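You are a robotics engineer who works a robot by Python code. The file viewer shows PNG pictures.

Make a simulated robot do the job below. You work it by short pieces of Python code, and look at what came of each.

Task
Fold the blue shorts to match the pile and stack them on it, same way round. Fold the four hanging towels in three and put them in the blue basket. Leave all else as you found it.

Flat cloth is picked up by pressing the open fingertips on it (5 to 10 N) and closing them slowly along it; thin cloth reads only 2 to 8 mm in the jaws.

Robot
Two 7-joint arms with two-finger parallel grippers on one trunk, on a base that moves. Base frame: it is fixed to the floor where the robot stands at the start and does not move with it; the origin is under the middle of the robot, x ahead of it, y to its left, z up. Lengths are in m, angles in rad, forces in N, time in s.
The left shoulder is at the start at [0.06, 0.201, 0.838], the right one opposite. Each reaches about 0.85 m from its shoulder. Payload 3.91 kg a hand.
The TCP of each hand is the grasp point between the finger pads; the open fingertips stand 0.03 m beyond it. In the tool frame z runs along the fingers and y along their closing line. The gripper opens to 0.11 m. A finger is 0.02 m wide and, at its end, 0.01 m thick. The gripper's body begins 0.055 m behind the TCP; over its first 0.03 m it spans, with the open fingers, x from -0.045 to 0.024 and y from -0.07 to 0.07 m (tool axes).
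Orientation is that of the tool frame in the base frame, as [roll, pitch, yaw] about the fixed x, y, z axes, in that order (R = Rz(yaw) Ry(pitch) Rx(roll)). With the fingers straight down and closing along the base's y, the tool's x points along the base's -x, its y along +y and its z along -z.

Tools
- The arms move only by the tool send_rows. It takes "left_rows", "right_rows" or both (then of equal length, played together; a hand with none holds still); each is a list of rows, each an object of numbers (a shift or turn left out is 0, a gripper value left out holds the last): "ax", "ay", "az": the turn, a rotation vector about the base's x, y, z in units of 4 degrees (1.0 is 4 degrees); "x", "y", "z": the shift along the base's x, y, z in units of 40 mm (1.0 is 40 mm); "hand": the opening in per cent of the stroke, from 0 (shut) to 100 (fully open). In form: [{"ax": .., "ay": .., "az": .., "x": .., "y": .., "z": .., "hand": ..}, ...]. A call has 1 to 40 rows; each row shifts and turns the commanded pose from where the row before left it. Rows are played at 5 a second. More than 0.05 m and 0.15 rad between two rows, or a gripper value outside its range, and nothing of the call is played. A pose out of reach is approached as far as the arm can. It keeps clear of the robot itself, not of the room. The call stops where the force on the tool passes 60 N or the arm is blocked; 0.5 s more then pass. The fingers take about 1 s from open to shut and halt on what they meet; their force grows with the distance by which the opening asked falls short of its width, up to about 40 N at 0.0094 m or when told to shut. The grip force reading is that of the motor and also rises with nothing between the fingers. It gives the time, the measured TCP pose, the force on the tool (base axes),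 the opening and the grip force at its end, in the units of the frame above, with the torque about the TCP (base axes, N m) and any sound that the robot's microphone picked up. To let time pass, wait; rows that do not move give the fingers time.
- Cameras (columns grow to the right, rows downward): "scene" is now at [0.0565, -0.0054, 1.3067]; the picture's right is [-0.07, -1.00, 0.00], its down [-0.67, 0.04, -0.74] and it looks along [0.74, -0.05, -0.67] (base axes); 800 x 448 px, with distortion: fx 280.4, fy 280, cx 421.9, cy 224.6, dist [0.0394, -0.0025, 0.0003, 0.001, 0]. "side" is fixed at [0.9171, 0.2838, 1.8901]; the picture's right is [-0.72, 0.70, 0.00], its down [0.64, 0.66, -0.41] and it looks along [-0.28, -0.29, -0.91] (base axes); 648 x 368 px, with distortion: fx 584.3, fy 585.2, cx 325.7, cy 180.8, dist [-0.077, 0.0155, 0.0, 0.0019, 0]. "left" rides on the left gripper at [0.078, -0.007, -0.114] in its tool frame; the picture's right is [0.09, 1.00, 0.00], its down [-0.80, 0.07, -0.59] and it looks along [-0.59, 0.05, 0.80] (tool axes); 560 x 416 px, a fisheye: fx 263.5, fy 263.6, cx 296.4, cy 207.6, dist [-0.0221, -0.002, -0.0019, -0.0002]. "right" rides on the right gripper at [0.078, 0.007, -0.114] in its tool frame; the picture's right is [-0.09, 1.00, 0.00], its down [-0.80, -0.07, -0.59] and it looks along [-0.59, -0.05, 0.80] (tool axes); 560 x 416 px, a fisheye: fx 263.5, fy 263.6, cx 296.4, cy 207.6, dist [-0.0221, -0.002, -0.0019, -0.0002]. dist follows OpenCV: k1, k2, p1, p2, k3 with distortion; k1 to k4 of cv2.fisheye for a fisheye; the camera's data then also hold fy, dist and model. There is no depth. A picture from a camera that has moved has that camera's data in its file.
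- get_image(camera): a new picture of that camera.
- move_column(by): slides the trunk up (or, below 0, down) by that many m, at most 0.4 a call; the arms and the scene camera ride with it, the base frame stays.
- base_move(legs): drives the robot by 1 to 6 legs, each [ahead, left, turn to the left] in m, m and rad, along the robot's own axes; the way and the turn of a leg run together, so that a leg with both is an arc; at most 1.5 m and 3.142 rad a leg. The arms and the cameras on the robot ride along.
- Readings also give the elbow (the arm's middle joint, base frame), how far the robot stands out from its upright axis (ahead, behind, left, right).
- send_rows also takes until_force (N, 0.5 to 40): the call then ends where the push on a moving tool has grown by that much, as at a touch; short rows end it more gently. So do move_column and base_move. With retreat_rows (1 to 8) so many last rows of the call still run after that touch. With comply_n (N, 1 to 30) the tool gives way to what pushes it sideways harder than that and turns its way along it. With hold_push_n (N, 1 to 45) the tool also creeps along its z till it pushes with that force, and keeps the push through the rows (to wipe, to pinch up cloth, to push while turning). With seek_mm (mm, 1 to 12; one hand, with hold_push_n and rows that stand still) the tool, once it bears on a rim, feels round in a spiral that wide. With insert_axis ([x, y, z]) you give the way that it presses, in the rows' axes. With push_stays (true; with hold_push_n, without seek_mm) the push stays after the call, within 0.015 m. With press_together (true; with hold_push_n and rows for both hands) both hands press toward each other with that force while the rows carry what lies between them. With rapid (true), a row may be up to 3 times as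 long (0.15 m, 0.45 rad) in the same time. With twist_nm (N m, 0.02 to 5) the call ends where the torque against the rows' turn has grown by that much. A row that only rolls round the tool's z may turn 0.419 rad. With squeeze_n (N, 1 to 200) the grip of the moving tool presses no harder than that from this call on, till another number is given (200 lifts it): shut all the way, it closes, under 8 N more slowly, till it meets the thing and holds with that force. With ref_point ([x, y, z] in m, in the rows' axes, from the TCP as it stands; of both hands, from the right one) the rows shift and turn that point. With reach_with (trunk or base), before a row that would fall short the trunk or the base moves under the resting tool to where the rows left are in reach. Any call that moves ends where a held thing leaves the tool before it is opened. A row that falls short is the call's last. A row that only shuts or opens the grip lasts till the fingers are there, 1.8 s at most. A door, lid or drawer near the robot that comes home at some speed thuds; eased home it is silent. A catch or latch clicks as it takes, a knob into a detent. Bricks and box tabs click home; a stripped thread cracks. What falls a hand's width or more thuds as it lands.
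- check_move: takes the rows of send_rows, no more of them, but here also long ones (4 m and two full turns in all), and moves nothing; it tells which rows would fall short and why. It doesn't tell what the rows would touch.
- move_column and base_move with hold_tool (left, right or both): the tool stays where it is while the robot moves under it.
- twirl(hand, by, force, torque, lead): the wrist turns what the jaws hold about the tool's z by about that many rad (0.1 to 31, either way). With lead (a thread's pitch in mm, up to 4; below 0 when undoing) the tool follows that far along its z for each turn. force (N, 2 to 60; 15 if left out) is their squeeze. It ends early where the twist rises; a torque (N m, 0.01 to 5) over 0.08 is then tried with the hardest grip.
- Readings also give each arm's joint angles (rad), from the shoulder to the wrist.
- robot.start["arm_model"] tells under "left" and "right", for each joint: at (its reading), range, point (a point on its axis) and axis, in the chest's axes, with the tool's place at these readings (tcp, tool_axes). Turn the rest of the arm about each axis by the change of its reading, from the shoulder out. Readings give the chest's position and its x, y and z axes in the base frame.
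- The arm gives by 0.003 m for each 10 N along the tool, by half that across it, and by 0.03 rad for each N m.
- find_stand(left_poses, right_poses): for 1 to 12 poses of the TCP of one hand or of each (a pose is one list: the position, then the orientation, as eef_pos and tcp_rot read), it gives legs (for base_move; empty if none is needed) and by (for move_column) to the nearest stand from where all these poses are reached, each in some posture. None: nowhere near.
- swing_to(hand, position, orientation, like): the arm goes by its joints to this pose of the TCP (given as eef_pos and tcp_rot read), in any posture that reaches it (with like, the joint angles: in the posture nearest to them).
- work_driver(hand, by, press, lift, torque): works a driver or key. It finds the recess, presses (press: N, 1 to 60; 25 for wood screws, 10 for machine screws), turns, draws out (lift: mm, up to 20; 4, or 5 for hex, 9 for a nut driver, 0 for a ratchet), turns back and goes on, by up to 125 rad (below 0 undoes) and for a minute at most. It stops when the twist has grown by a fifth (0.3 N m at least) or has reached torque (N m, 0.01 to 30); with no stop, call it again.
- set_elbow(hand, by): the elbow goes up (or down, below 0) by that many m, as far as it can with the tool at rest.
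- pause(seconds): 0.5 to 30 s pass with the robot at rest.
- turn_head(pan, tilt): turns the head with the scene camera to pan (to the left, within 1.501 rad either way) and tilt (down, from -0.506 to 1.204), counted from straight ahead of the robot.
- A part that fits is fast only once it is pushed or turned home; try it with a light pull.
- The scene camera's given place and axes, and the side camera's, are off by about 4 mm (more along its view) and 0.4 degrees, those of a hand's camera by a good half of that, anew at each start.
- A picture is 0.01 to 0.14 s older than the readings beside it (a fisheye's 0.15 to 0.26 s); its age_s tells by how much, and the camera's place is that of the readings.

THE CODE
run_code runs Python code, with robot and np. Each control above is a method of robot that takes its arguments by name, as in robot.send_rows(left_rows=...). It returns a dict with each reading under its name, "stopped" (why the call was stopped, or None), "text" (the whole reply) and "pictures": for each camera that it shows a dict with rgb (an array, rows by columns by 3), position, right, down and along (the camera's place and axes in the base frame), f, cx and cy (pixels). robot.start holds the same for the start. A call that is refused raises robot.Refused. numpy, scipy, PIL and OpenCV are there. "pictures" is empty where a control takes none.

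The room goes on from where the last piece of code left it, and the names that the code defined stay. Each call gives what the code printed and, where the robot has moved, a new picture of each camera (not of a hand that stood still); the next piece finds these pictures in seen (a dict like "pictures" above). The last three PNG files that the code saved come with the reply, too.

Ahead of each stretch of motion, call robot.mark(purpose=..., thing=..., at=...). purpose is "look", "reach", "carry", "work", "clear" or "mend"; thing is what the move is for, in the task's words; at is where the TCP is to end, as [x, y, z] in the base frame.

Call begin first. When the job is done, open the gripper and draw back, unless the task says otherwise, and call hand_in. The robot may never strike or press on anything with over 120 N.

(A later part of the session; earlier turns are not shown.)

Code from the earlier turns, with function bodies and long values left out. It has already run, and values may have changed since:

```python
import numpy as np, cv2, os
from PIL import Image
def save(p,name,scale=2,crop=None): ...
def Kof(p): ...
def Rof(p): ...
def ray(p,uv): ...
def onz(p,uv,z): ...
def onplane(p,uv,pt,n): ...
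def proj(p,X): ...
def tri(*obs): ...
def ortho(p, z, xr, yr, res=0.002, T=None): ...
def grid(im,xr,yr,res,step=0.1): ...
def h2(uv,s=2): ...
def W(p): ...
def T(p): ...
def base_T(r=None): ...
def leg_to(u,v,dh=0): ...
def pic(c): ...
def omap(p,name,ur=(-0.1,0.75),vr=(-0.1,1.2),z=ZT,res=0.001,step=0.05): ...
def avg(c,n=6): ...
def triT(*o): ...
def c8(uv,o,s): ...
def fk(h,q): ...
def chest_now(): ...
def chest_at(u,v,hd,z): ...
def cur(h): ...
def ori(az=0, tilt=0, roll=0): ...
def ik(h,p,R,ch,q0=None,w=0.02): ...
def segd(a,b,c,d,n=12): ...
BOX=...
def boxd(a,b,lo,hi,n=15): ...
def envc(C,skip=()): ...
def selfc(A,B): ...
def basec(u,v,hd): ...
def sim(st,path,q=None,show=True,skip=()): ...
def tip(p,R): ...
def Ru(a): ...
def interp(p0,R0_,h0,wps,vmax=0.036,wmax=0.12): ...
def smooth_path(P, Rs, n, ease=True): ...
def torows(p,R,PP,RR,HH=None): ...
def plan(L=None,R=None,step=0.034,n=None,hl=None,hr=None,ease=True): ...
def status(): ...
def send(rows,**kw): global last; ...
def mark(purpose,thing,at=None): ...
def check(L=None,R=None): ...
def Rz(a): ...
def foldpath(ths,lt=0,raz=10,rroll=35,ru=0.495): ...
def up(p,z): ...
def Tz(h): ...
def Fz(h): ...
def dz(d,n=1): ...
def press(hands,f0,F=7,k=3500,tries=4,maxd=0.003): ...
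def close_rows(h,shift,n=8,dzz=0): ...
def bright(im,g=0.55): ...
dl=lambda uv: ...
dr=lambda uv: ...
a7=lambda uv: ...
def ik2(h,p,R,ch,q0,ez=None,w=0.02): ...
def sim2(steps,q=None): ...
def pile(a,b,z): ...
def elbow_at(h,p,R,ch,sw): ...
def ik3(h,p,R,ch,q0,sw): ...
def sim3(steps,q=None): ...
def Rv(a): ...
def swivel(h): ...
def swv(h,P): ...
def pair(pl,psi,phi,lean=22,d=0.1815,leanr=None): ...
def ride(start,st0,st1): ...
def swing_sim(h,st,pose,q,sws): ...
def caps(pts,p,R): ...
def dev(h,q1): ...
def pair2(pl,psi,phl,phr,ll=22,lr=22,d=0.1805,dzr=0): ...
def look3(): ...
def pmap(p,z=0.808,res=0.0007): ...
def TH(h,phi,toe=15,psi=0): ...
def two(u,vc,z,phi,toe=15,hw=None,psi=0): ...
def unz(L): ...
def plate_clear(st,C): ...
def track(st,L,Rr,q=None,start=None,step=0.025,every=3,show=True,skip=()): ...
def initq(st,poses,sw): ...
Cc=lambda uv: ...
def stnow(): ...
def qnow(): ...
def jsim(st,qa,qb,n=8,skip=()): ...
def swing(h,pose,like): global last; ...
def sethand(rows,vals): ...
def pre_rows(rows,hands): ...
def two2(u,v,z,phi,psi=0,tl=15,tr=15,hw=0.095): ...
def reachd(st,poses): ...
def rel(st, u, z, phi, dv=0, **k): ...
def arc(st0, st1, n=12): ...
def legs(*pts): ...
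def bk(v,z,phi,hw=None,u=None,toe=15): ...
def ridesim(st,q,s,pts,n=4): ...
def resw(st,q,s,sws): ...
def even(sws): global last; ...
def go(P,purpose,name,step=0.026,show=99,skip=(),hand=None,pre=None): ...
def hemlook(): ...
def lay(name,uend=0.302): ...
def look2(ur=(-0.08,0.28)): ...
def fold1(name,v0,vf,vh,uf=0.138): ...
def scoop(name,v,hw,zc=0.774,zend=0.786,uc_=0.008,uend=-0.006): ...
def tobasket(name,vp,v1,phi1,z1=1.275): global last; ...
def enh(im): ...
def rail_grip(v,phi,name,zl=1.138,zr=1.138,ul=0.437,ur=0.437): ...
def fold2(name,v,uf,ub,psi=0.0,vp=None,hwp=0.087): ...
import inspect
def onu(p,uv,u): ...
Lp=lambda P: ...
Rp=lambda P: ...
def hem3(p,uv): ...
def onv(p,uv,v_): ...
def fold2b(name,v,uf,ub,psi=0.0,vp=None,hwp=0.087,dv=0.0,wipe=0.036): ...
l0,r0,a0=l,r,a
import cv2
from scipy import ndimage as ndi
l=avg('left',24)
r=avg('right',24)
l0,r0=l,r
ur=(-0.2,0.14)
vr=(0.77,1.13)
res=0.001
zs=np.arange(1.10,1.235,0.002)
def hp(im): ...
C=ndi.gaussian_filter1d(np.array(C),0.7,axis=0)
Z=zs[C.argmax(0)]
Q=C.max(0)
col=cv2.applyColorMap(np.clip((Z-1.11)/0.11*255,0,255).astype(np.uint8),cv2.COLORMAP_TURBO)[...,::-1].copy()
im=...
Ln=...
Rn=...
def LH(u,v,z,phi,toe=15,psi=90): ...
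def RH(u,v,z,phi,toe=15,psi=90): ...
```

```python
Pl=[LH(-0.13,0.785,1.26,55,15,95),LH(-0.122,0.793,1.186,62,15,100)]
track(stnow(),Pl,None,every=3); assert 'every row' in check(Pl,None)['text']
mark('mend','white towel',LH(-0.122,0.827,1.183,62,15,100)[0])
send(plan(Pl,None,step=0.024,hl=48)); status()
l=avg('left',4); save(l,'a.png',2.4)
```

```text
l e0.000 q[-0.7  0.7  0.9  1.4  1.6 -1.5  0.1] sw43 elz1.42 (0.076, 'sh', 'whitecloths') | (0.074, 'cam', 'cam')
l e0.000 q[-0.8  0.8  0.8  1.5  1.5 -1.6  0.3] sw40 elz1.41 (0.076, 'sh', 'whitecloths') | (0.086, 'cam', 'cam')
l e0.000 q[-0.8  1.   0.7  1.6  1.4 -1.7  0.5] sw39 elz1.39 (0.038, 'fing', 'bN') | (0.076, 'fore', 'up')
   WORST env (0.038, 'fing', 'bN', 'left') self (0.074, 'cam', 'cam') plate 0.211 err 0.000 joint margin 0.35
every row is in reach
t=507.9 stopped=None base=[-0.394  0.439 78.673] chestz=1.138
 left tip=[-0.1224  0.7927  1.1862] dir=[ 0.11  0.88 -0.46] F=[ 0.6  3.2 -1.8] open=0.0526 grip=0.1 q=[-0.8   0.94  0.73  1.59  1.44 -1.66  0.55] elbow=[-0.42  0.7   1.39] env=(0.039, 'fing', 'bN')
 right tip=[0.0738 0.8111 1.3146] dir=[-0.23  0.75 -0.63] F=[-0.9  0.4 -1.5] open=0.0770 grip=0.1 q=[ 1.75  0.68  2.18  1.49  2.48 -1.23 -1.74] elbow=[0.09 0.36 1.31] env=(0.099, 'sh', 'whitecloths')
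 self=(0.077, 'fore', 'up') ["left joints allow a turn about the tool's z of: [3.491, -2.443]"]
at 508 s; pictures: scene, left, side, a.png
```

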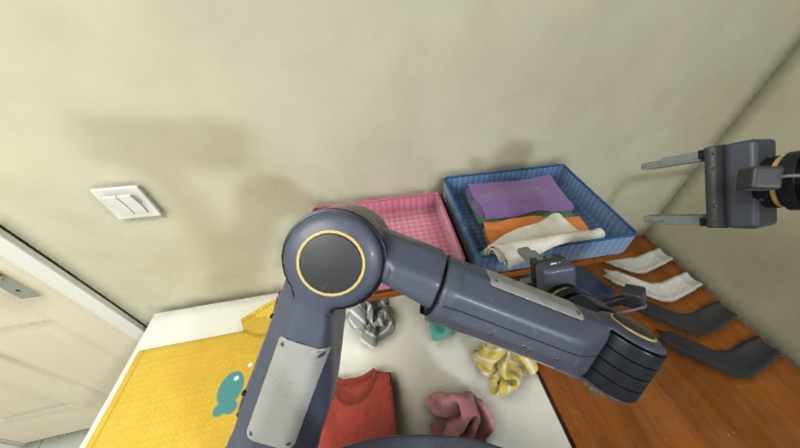

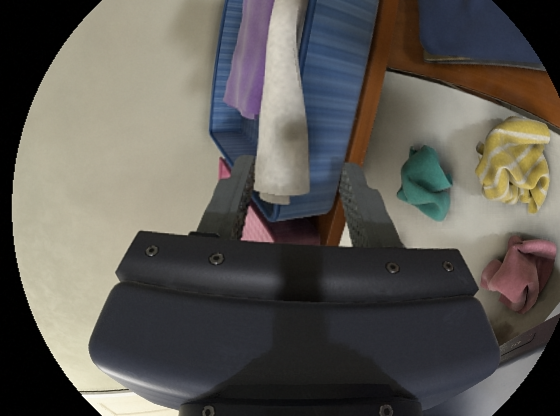

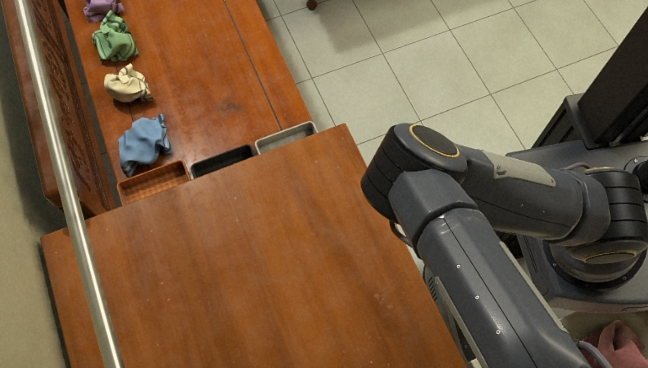

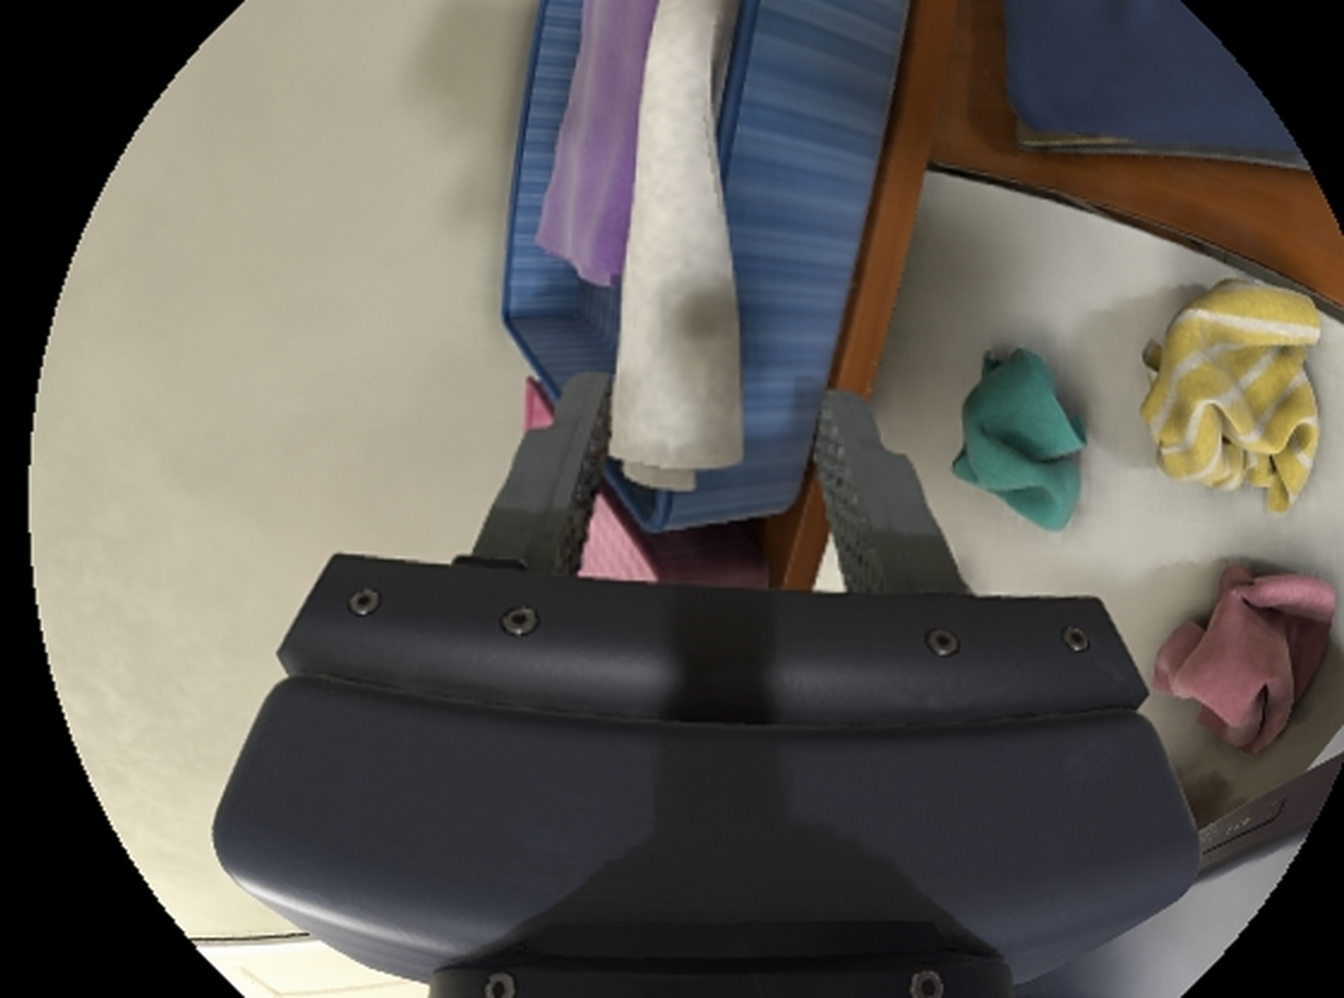

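```python
a=avg('scene',10); a1=a; save(enh(a['rgb'][200:280,470:620]),'a.png',10)
r=avg('right',6); save(enh(r['rgb'][90:210,180:300]),'b.png',8)
print('corner',triT((l0,[300+693/6-.4,1025/6-.4]),(l,[742/2.4,463/2.4])))
print('inner',triT((l0,[300+604/6-.4,1097/6-.4]),(l,[695/2.4,489/2.4])))
print('rim outer',onv(l,[[735/2.4,100/2.4],[722/2.4,180/2.4],[668/2.4,510/2.4]],0.831))
```

```text
corner (array([-0.1449,  0.8009,  1.1666]), [0.0001, 0.0001])
inner (array([-0.1599,  0.8125,  1.1739]), [0.0001, 0.0001])
rim outer [[-0.0404  0.831   1.1733]
 [-0.0655  0.831   1.1727]
 [-0.1797  0.831   1.1718]]
at 508 s; pictures: a.png, b.png
```

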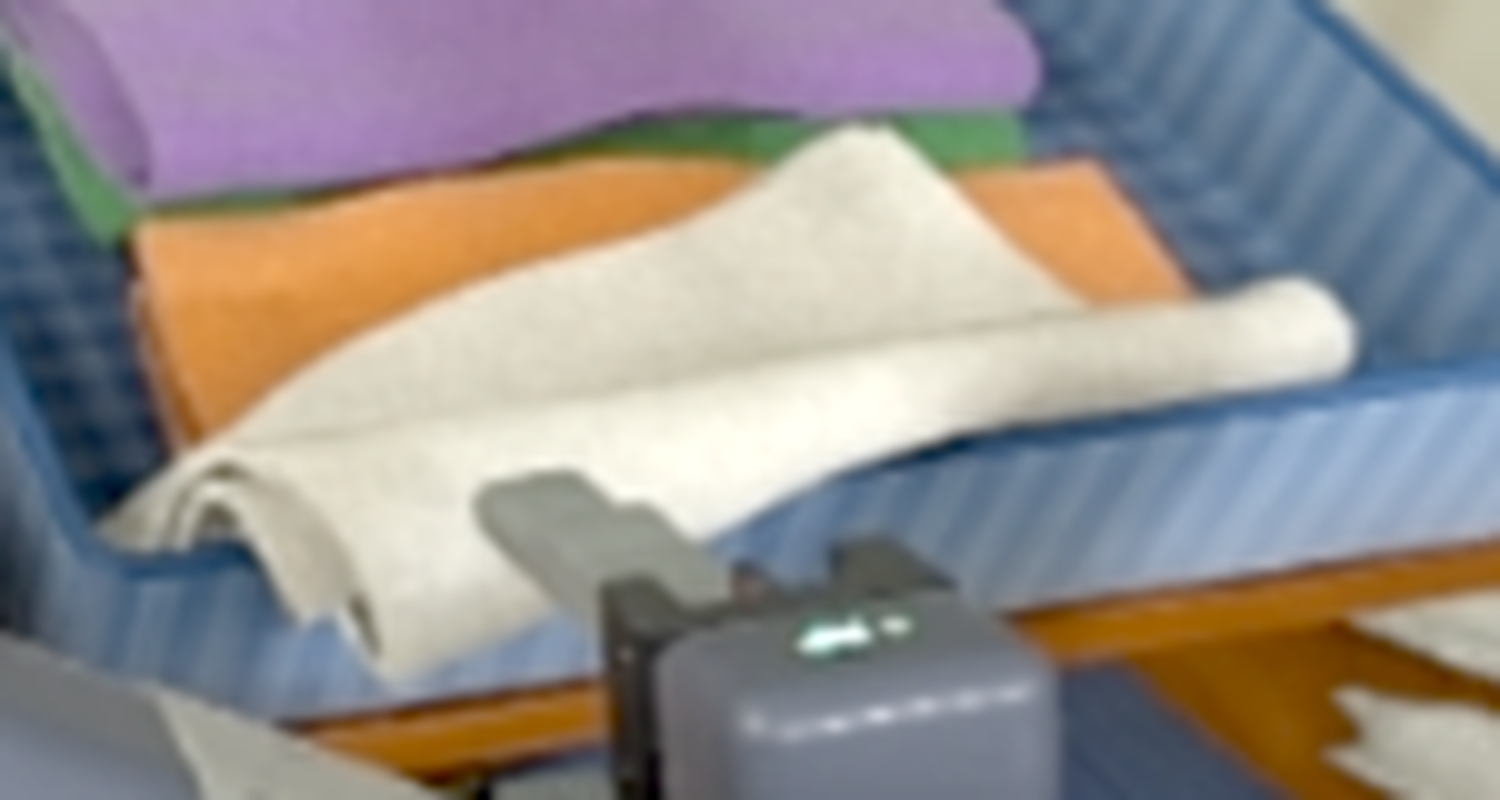

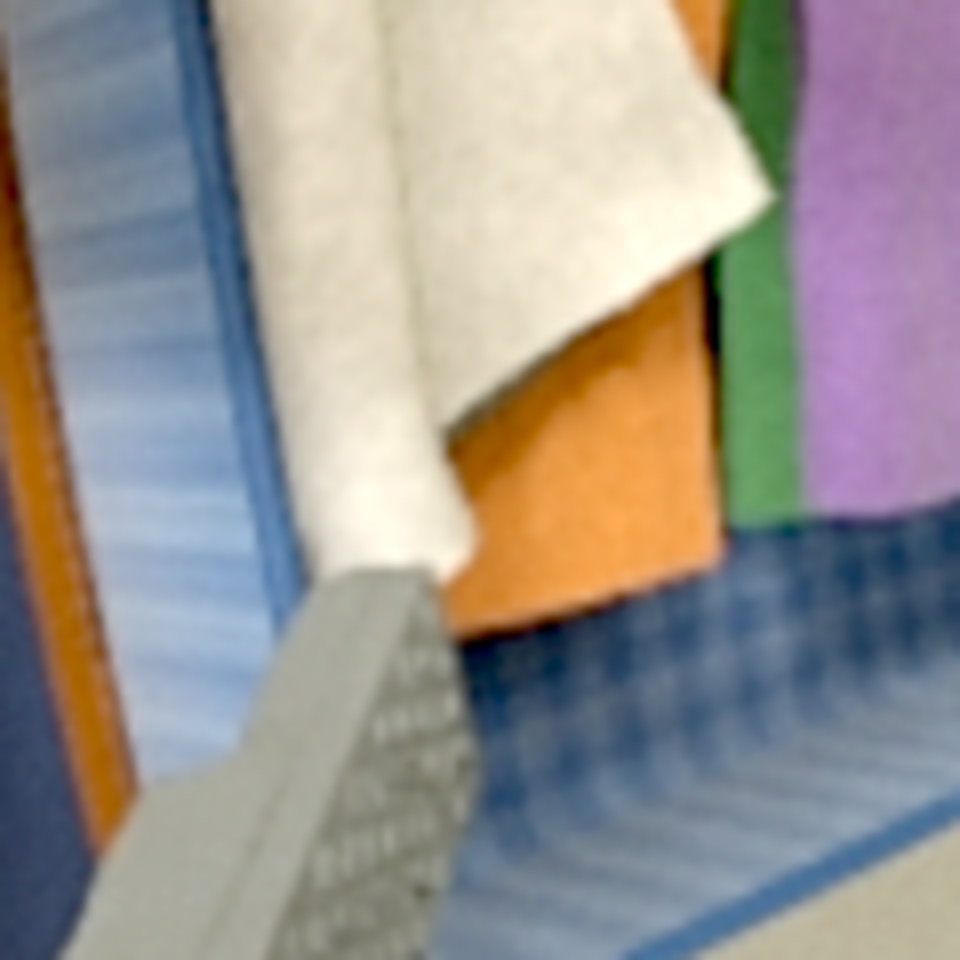

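```python
A=lambda x,y:[470+x/10-.45,200+y/10-.45]; Bq=lambda x,y:[180+x/8-.44,90+y/8-.44]
print('calib far right',triT((a,A(872,126)),(r,Bq(772,196))),'orange corner',triT((a,A(1095,163)),(r,Bq(722,558))))
print('ridge end top',triT((a,A(1305,282)),(r,Bq(475,535))))
print('ridge end near',triT((a,A(1355,345)),(r,Bq(380,575))))
# silhouette of the ridge in three cameras, cut with planes
for nm,p,uv in (('scene top',a,[A(1300,282),A(1200,298),A(1090,310),A(950,332),A(800,362),A(600,400),A(400,430)]),('scene near',a,[A(1340,372),A(1200,395),A(1000,428)]),('right far',r,[Bq(470,520),Bq(440,420),Bq(410,240),Bq(385,50)]),('right near',r,[Bq(305,540),Bq(275,380),Bq(245,200),Bq(215,20)]),('left top',l,[[655/2.4,5/2.4],[642/2.4,120/2.4],[630/2.4,250/2.4],[615/2.4,400/2.4]]),('left low',l,[[722/2.4,5/2.4],[712/2.4,90/2.4],[725/2.4,200/2.4],[740/2.4,330/2.4]])):
    print(nm)
    for v_ in (0.835,0.85,0.865): print('   ',v_,np.round(onv(p,uv,v_)[:,[0,2]],3).tolist())
```

```text
calib far right (array([0.046 , 0.942 , 1.1618]), [0.0032, 0.0032]) orange corner (array([0.1099, 0.938 , 1.1419]), [0.003, 0.003])
ridge end top (array([0.0831, 0.8534, 1.1867]), [0.0043, 0.0043])
ridge end near (array([0.0856, 0.8392, 1.1821]), [0.0052, 0.0052])
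scene top
    0.835 [[0.064, 1.202], [0.041, 1.202], [0.017, 1.203], [-0.014, 1.203], [-0.045, 1.2], [-0.088, 1.198], [-0.13, 1.198]]
    0.85 [[0.083, 1.184], [0.06, 1.184], [0.034, 1.185], [0.002, 1.185], [-0.031, 1.182], [-0.075, 1.18], [-0.119, 1.18]]
    0.865 [[0.102, 1.167], [0.078, 1.166], [0.051, 1.168], [0.018, 1.167], [-0.017, 1.165], [-0.063, 1.162], [-0.109, 1.162]]
scene near
    0.835 [[0.087, 1.171], [0.055, 1.17], [0.01, 1.169]]
    0.85 [[0.108, 1.152], [0.074, 1.151], [0.027, 1.15]]
    0.865 [[0.128, 1.133], [0.093, 1.132], [0.044, 1.131]]
right far
    0.835 [[0.074, 1.22], [0.062, 1.217], [0.04, 1.217], [0.017, 1.217]]
    0.85 [[0.078, 1.199], [0.065, 1.195], [0.041, 1.195], [0.016, 1.195]]
    0.865 [[0.083, 1.177], [0.068, 1.173], [0.042, 1.173], [0.014, 1.173]]
right near
    0.835 [[0.078, 1.181], [0.056, 1.181], [0.032, 1.181], [0.007, 1.18]]
    0.85 [[0.083, 1.156], [0.059, 1.155], [0.032, 1.155], [0.005, 1.153]]
    0.865 [[0.088, 1.13], [0.061, 1.129], [0.032, 1.129], [0.002, 1.127]]
left top
    0.835 [[-0.016, 1.201], [-0.051, 1.199], [-0.09, 1.196], [-0.138, 1.195]]
    0.85 [[-0.012, 1.196], [-0.05, 1.193], [-0.092, 1.19], [-0.145, 1.189]]
    0.865 [[-0.008, 1.19], [-0.049, 1.187], [-0.095, 1.184], [-0.151, 1.182]]
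left low
    0.835 [[-0.011, 1.181], [-0.038, 1.179], [-0.072, 1.168], [-0.114, 1.154]]
    0.85 [[-0.006, 1.174], [-0.036, 1.171], [-0.073, 1.159], [-0.119, 1.144]]
    0.865 [[-0.002, 1.166], [-0.034, 1.164], [-0.073, 1.151], [-0.123, 1.134]]
at 508 s; pictures: none, as the robot has not moved
```

```python
mark('mend','white towel',LH(-0.122,0.832,1.187,62,15,100)[0])
send(plan([LH(-0.122,0.806,1.177,62,15,100),LH(-0.124,0.830,1.177,62,15,100)],None,step=0.014))
rows=sethand(plan([LH(-0.124,0.832,1.187,62,15,100)],None,n=6,ease=False),[(0,48),(1,0)])
send({k:x+[dict(hand=0.0)]*2 for k,x in rows.items()}); status()
a=avg('scene',6); save(enh(a['rgb'][200:280,470:620]),'a.png',10)
```

```text
t=511.0 stopped=None base=[-0.394  0.439 78.673] chestz=1.138
 left tip=[-0.1244  0.8326  1.1867] dir=[ 0.11  0.89 -0.45] F=[ 1.   3.4 -1.7] open=0.0090 grip=24.6 q=[-0.74  0.93  0.7   1.58  1.4  -1.58  0.5 ] elbow=[-0.43  0.71  1.39] env=(0.009, 'fing', 'bN')
 right tip=[0.074  0.8111 1.3146] dir=[-0.23  0.75 -0.63] F=[-0.7  0.4 -1.5] open=0.0770 grip=0.1 q=[ 1.75  0.68  2.18  1.49  2.48 -1.23 -1.74] elbow=[0.09 0.36 1.31] env=(0.099, 'sh', 'whitecloths')
 self=(0.104, 'fore', 'sh') ["left joints allow a turn about the tool's z of: [3.491, -2.618]"]
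at 511 s; pictures: scene, left, side, a.png
```

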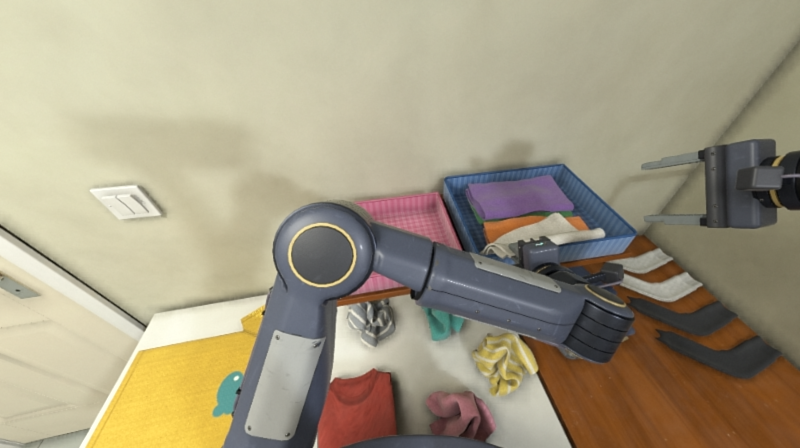

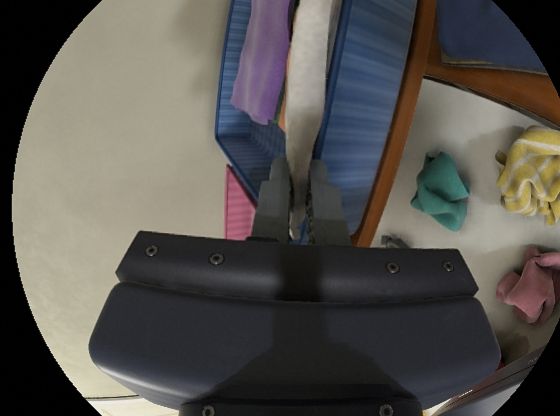

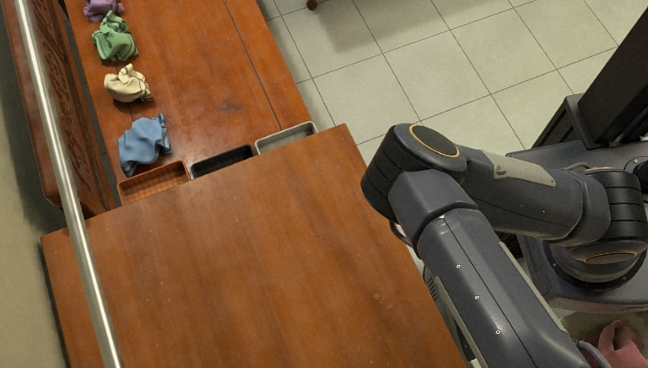

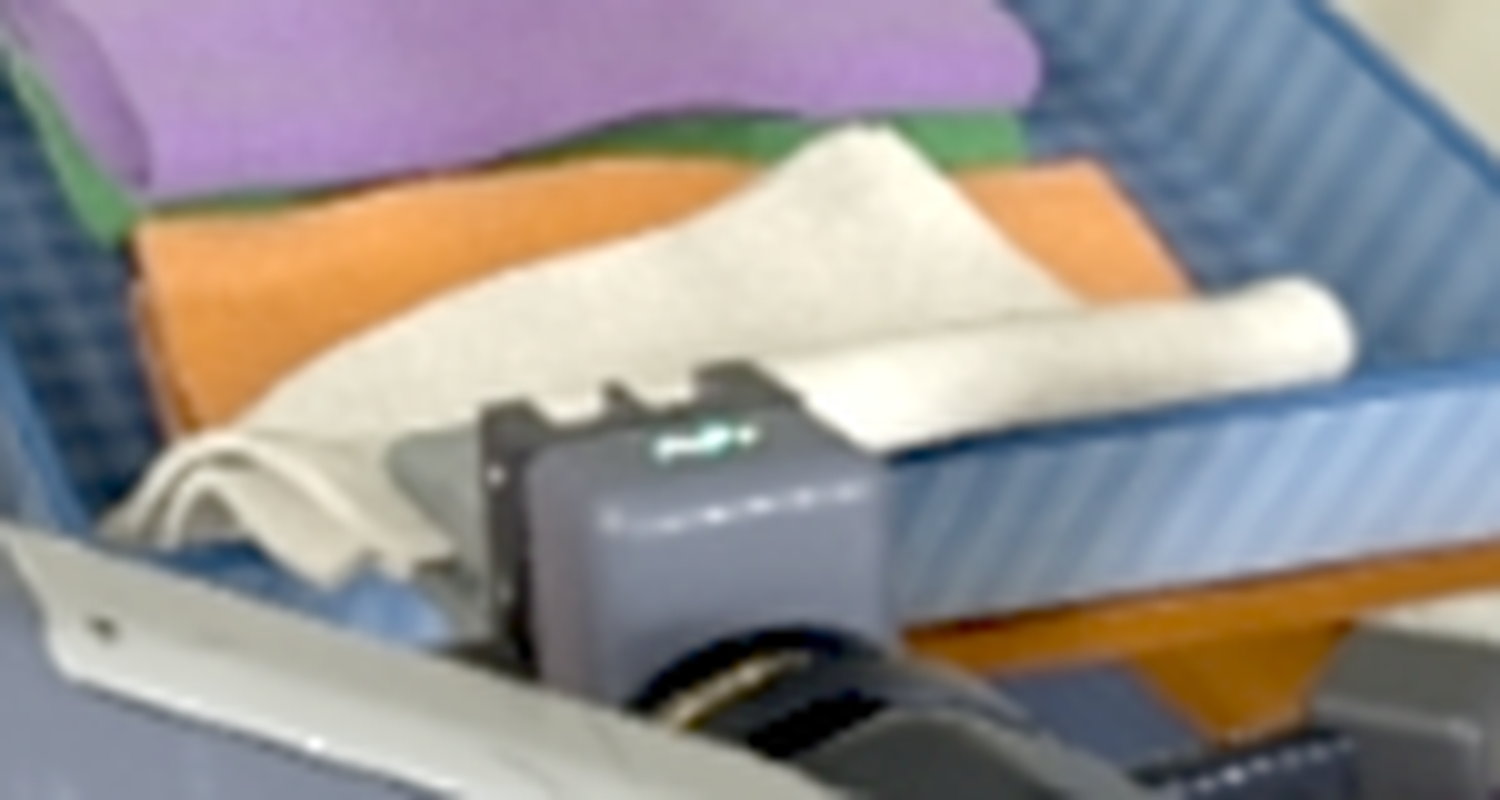

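```python
Pl=[LH(-0.122,0.836,1.21,54,15,97),LH(-0.118,0.85,1.236,42,15,92)]
Pr=[RH(0.062,0.822,1.27,36,15,90),RH(0.056,0.834,1.226,26,15,90)]
track(stnow(),Pl,Pr,every=2); assert 'every row' in check(Pl,Pr)['text']
mark('mend','white towel',Pr[-1][0])
send(plan(Pl,Pr,step=0.018,hr=45)); status()
a=avg('scene',6); r=avg('right',6); l=avg('left',6); save(r,'a.png',2.4)
```

```text
l e0.000 q[-0.7  0.9  0.7  1.5  1.4 -1.6  0.4] sw40 elz1.39 (0.017, 'fing', 'bN') | r e0.000 q[ 1.7  0.7  2.1  1.4  2.5 -1.3 -1.8] sw88 elz1.32 (0.1, 'sh', 'whitecloths') | (0.114, 'cam', 'cam')
l e0.000 q[-0.7  0.9  0.8  1.5  1.5 -1.5  0.3] sw42 elz1.40 (0.033, 'fing', 'bN') | r e0.000 q[ 1.6  0.6  2.   1.4  2.5 -1.4 -1.7] sw83 elz1.33 (0.1, 'sh', 'whitecloths') | (0.085, 'cam', 'cam')
l e0.000 q[-0.6  0.9  0.8  1.4  1.6 -1.5  0.2] sw45 elz1.40 (0.047, 'fing', 'bN') | r e0.000 q[ 1.5  0.6  1.9  1.4  2.5 -1.4 -1.7] sw79 elz1.33 (0.082, 'fing', 'bN') | (0.059, 'cam', 'cam')
l e0.000 q[-0.6  0.9  0.9  1.3  1.7 -1.5  0.1] sw49 elz1.39 (0.059, 'fing', 'bN') | r e0.000 q[ 1.4  0.6  1.7  1.4  2.5 -1.5 -1.7] sw76 elz1.33 (0.051, 'fing', 'bN') | (0.044, 'cam', 'cam')
   WORST env (0.017, 'fing', 'bN', 'left') self (0.044, 'cam', 'cam') plate 0.243 err 0.000 joint margin 0.36
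every row is in reach
t=513.2 stopped=None base=[-0.394  0.439 78.673] chestz=1.138
 left tip=[-0.1177  0.8495  1.2369] dir=[ 0.24  0.66 -0.72] F=[-0.5  2.  -2. ] open=0.0090 grip=24.2 q=[-0.56  0.84  0.9   1.36  1.7  -1.44  0.1 ] elbow=[-0.49  0.74  1.4 ] env=(0.06, 'fing', 'bN')
 right tip=[0.0556 0.8339 1.2259] dir=[-0.26  0.42 -0.87] F=[-0.   0.3 -1.2] open=0.0490 grip=0.0 q=[ 1.4   0.57  1.73  1.4   2.51 -1.43 -1.7 ] elbow=[0.09 0.43 1.34] env=(0.051, 'fing', 'bN')
 self=(0.044, 'cam', 'cam') ["left joints allow a turn about the tool's z of: [2.967, -2.967]", "right joints allow a turn about the tool's z of: [4.887, -1.571]"]
at 513 s; pictures: scene, right, left, side, a.png
```

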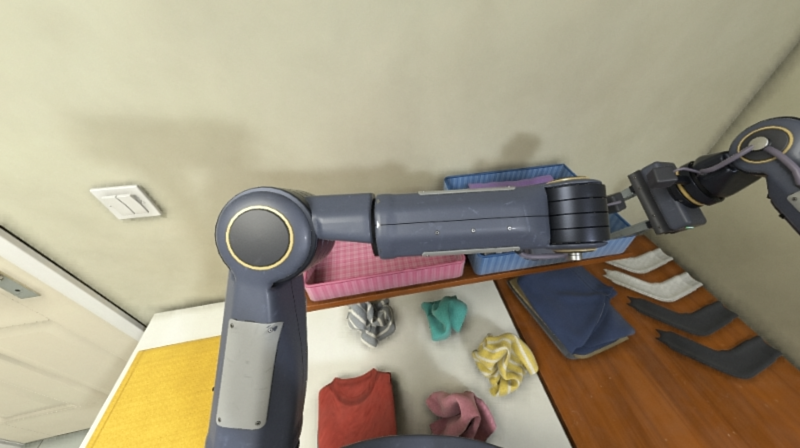

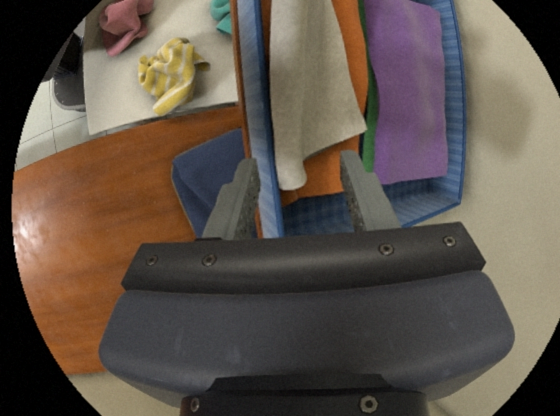

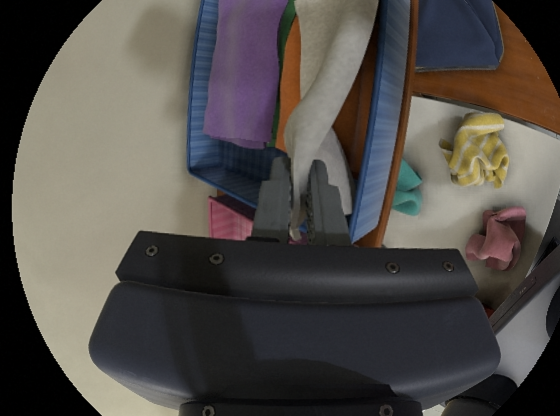

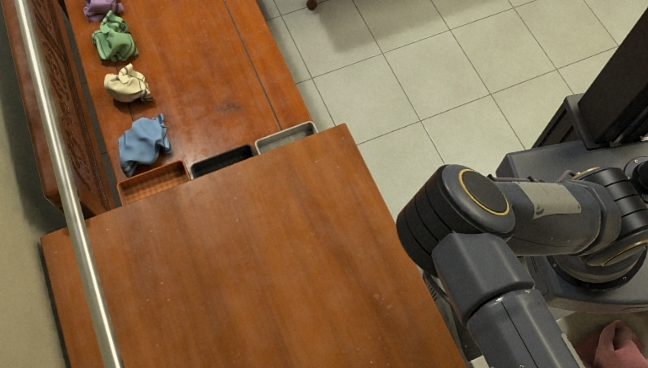

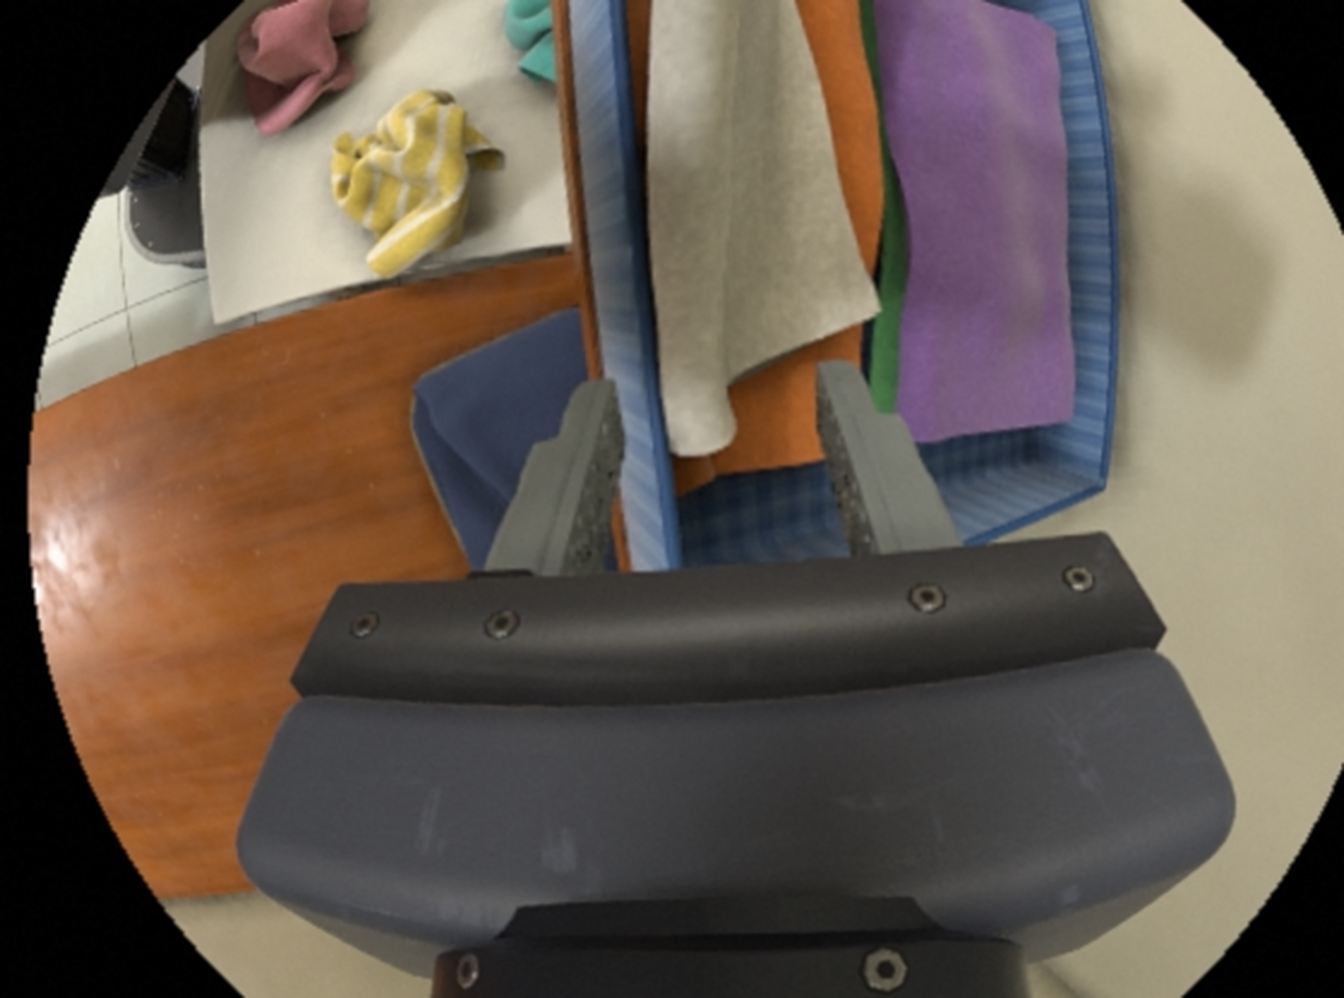

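```python
f=lambda P:np.array(P)/2.4-0.29
print(T(np.array(r['position'])),T(np.array(l['position'])))
print('end',triT((r,f([733,435])),(r0,[160+472/6-.4,945/6-.4])),'far corner',triT((r,f([880,312])),(r0,[160+695/6-.4,688/6-.4])))
for nm,p,uv in (('near',r,f([[671,448],[662,370],[652,270],[647,150],[650,20]])),('far',r,f([[735,425],[727,370],[722,250],[724,130]])),('rim in',r,f([[679,560],[660,400],[645,200],[628,20]])),('left near',l,[[377,3],[372,30],[358,68],[338,115]])):
    print(nm)
    for z in (1.172,1.185,1.20): print('   ',z,np.round(T(onz(p,uv,z))[:,:2],3).tolist())
Image.fromarray(np.hstack([omap(l,None,(-0.2,0.14),(0.79,1.0),z=1.19,res=0.0004,step=0.02),omap(r,None,(-0.2,0.14),(0.79,1.0),z=1.19,res=0.0004,step=0.02)])).save('a.png')
```

```text
[0.0183 0.7704 1.3715] [-0.0776  0.7492  1.3594]
end (array([0.0848, 0.8692, 1.1663]), [0.0032, 0.0032]) far corner (array([0.0446, 0.9488, 1.1562]), [0.0019, 0.0019])
near
    1.172 [[0.08, 0.841], [0.052, 0.84], [0.018, 0.841], [-0.023, 0.843], [-0.073, 0.848]]
    1.185 [[0.076, 0.836], [0.05, 0.836], [0.018, 0.836], [-0.02, 0.838], [-0.067, 0.843]]
    1.2 [[0.071, 0.831], [0.048, 0.831], [0.018, 0.831], [-0.017, 0.833], [-0.06, 0.837]]
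far
    1.172 [[0.076, 0.866], [0.056, 0.865], [0.013, 0.866], [-0.03, 0.871]]
    1.185 [[0.073, 0.86], [0.053, 0.858], [0.014, 0.86], [-0.027, 0.865]]
    1.2 [[0.068, 0.853], [0.051, 0.851], [0.014, 0.853], [-0.023, 0.857]]
rim in
    1.172 [[0.123, 0.839], [0.062, 0.839], [-0.006, 0.84], [-0.073, 0.84]]
    1.185 [[0.116, 0.834], [0.06, 0.834], [-0.004, 0.836], [-0.067, 0.835]]
    1.2 [[0.108, 0.829], [0.056, 0.829], [-0.002, 0.831], [-0.06, 0.83]]
left near
    1.172 [[0.019, 0.841], [-0.007, 0.844], [-0.041, 0.852], [-0.082, 0.865]]
    1.185 [[0.012, 0.835], [-0.012, 0.837], [-0.043, 0.845], [-0.082, 0.857]]
    1.2 [[0.005, 0.827], [-0.017, 0.83], [-0.046, 0.837], [-0.081, 0.848]]
at 513 s; pictures: a.png
```

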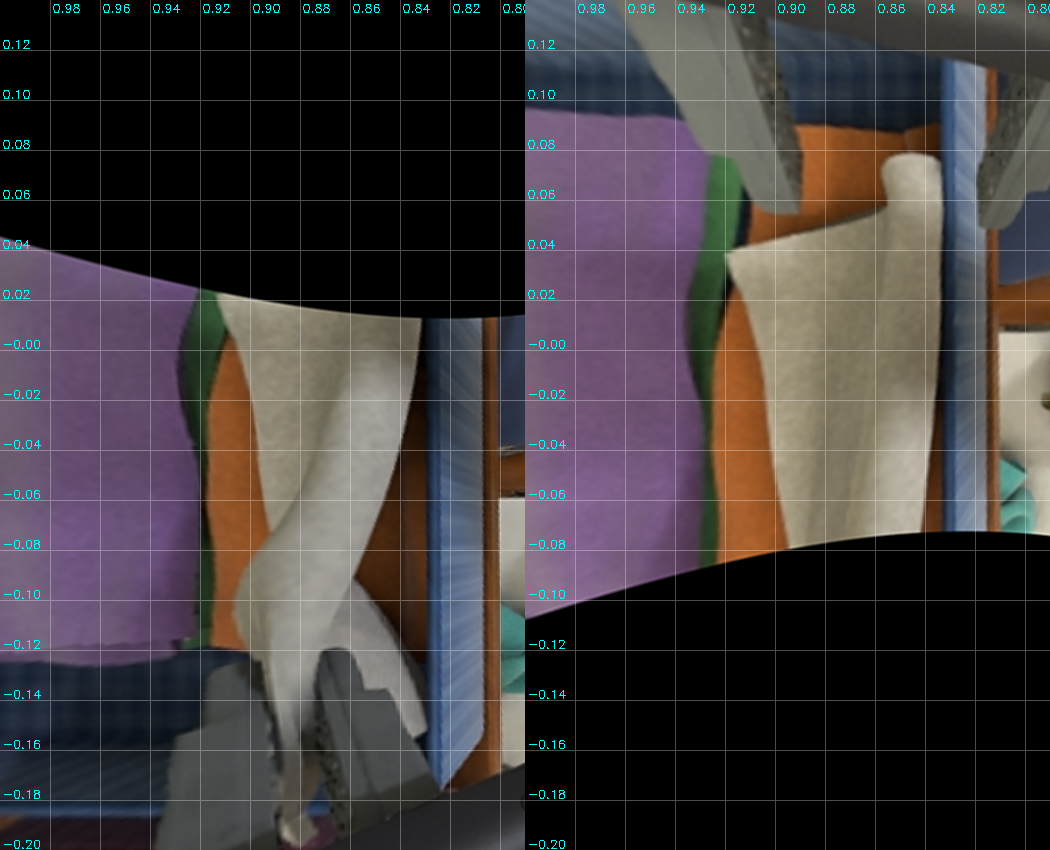

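```python
Pr=[RH(0.051,0.846,1.208,11,11,90),RH(0.048,0.850,1.1795,3,9,90)]
track(stnow(),None,Pr,every=2); assert 'every row' in check(None,Pr)['text']
mark('mend','white towel',Pr[-1][0])
send(plan(None,Pr,step=0.012,hr=41)); status()
r=avg('right',4); save(r,'a.png',2.4)
```

```text
r e0.000 q[ 1.3  0.6  1.6  1.3  2.5 -1.5 -1.7] sw73 elz1.34 (0.049, 'fing', 'bN') | (0.044, 'cam', 'cam')
r e0.000 q[ 1.1  0.6  1.5  1.3  2.4 -1.6 -1.6] sw72 elz1.35 (0.042, 'fing', 'bN') | (0.048, 'cam', 'cam')
r e0.000 q[ 1.   0.6  1.4  1.2  2.4 -1.7 -1.6] sw71 elz1.34 (0.031, 'fing', 'bN') | (0.056, 'cam', 'cam')
r e0.000 q[ 0.9  0.7  1.3  1.2  2.3 -1.8 -1.6] sw70 elz1.34 (0.008, 'fing', 'bN') | (0.07, 'cam', 'cam')
   WORST env (0.008, 'fing', 'bN', 'right') self (0.044, 'cam', 'cam') plate 0.34 err 0.000 joint margin 0.24
every row is in reach
t=516.1 stopped=None base=[-0.394  0.439 78.673] chestz=1.138
 left tip=[-0.1177  0.8494  1.2366] dir=[ 0.24  0.66 -0.72] F=[-0.1  2.  -1.9] open=0.0090 grip=24.2 q=[-0.56  0.84  0.9   1.36  1.7  -1.44  0.11] elbow=[-0.49  0.73  1.4 ] env=(0.06, 'fing', 'bN')
 right tip=[0.0487 0.8498 1.1796] dir=[-0.16  0.05 -0.99] F=[ 0.7  0.3 -0.4] open=0.0450 grip=0.0 q=[ 0.9   0.64  1.32  1.2   2.34 -1.75 -1.56] elbow=[0.08 0.53 1.34] env=(0.008, 'fing', 'bN')
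 self=(0.07, 'cam', 'cam') ["right joints allow a turn about the tool's z of: [4.887, -1.571]"]
at 516 s; pictures: scene, right, side, a.png
```

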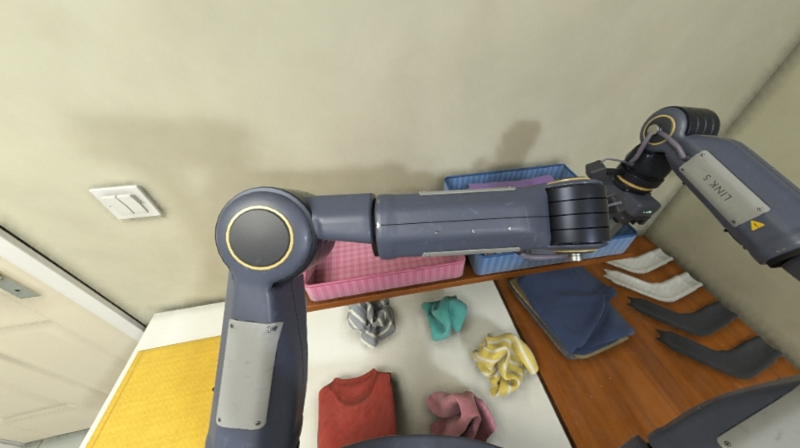

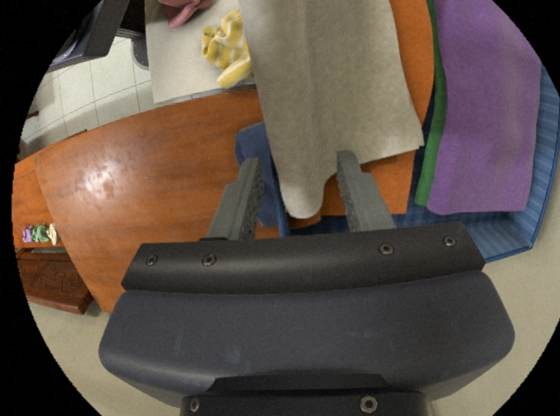

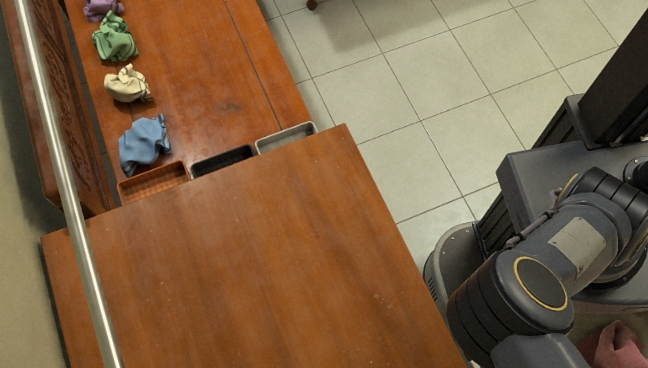

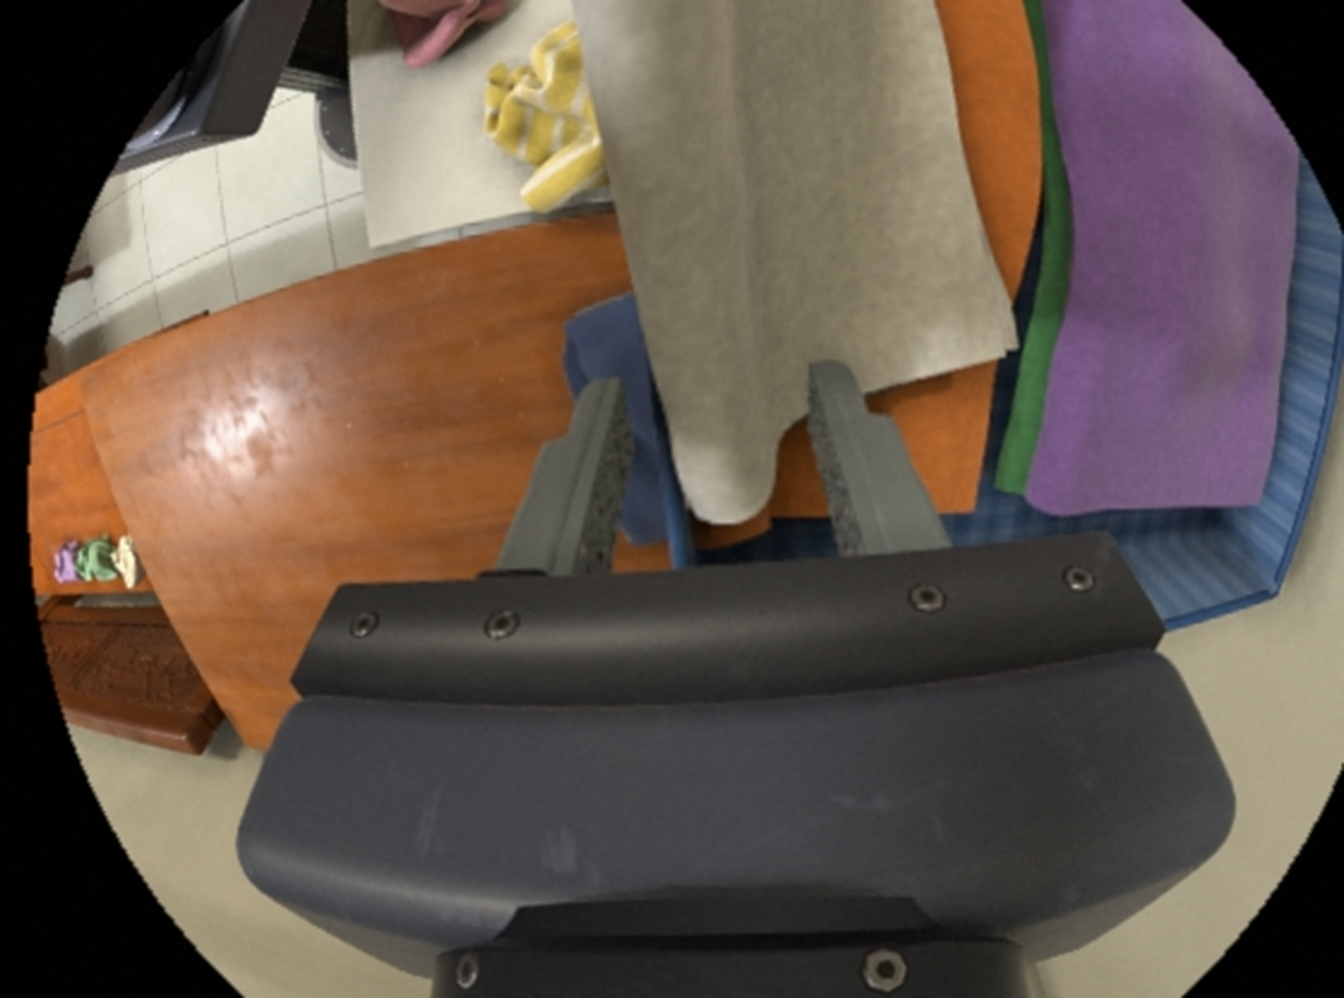

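```python
rows=sethand(plan(None,[RH(0.048,0.854,1.1785,3,9,90)],n=6,ease=False),[(0,41),(1,0)])
send({k:x+[dict(hand=0.0)]*2 for k,x in rows.items()}); status()
r=avg('right',4); save(r,'a.png',2.4)
```

```text
t=517.8 stopped=None base=[-0.394  0.439 78.673] chestz=1.138
 left tip=[-0.1176  0.8494  1.2365] dir=[ 0.24  0.66 -0.72] F=[ 0.1  2.1 -2. ] open=0.0090 grip=24.4 q=[-0.56  0.84  0.9   1.36  1.7  -1.44  0.11] elbow=[-0.49  0.73  1.4 ] env=(0.06, 'fing', 'bN')
 right tip=[0.0472 0.8541 1.1786] dir=[-0.16  0.05 -0.99] F=[ 0.3  0.3 -0.1] open=0.0065 grip=32.2 q=[ 0.88  0.64  1.31  1.19  2.33 -1.75 -1.54] elbow=[0.08 0.54 1.34] env=(0.01, 'fing', 'bN')
 self=(0.074, 'cam', 'cam') ["right joints allow a turn about the tool's z of: [4.887, -1.571]"]
at 518 s; pictures: scene, right, side, a.png
```

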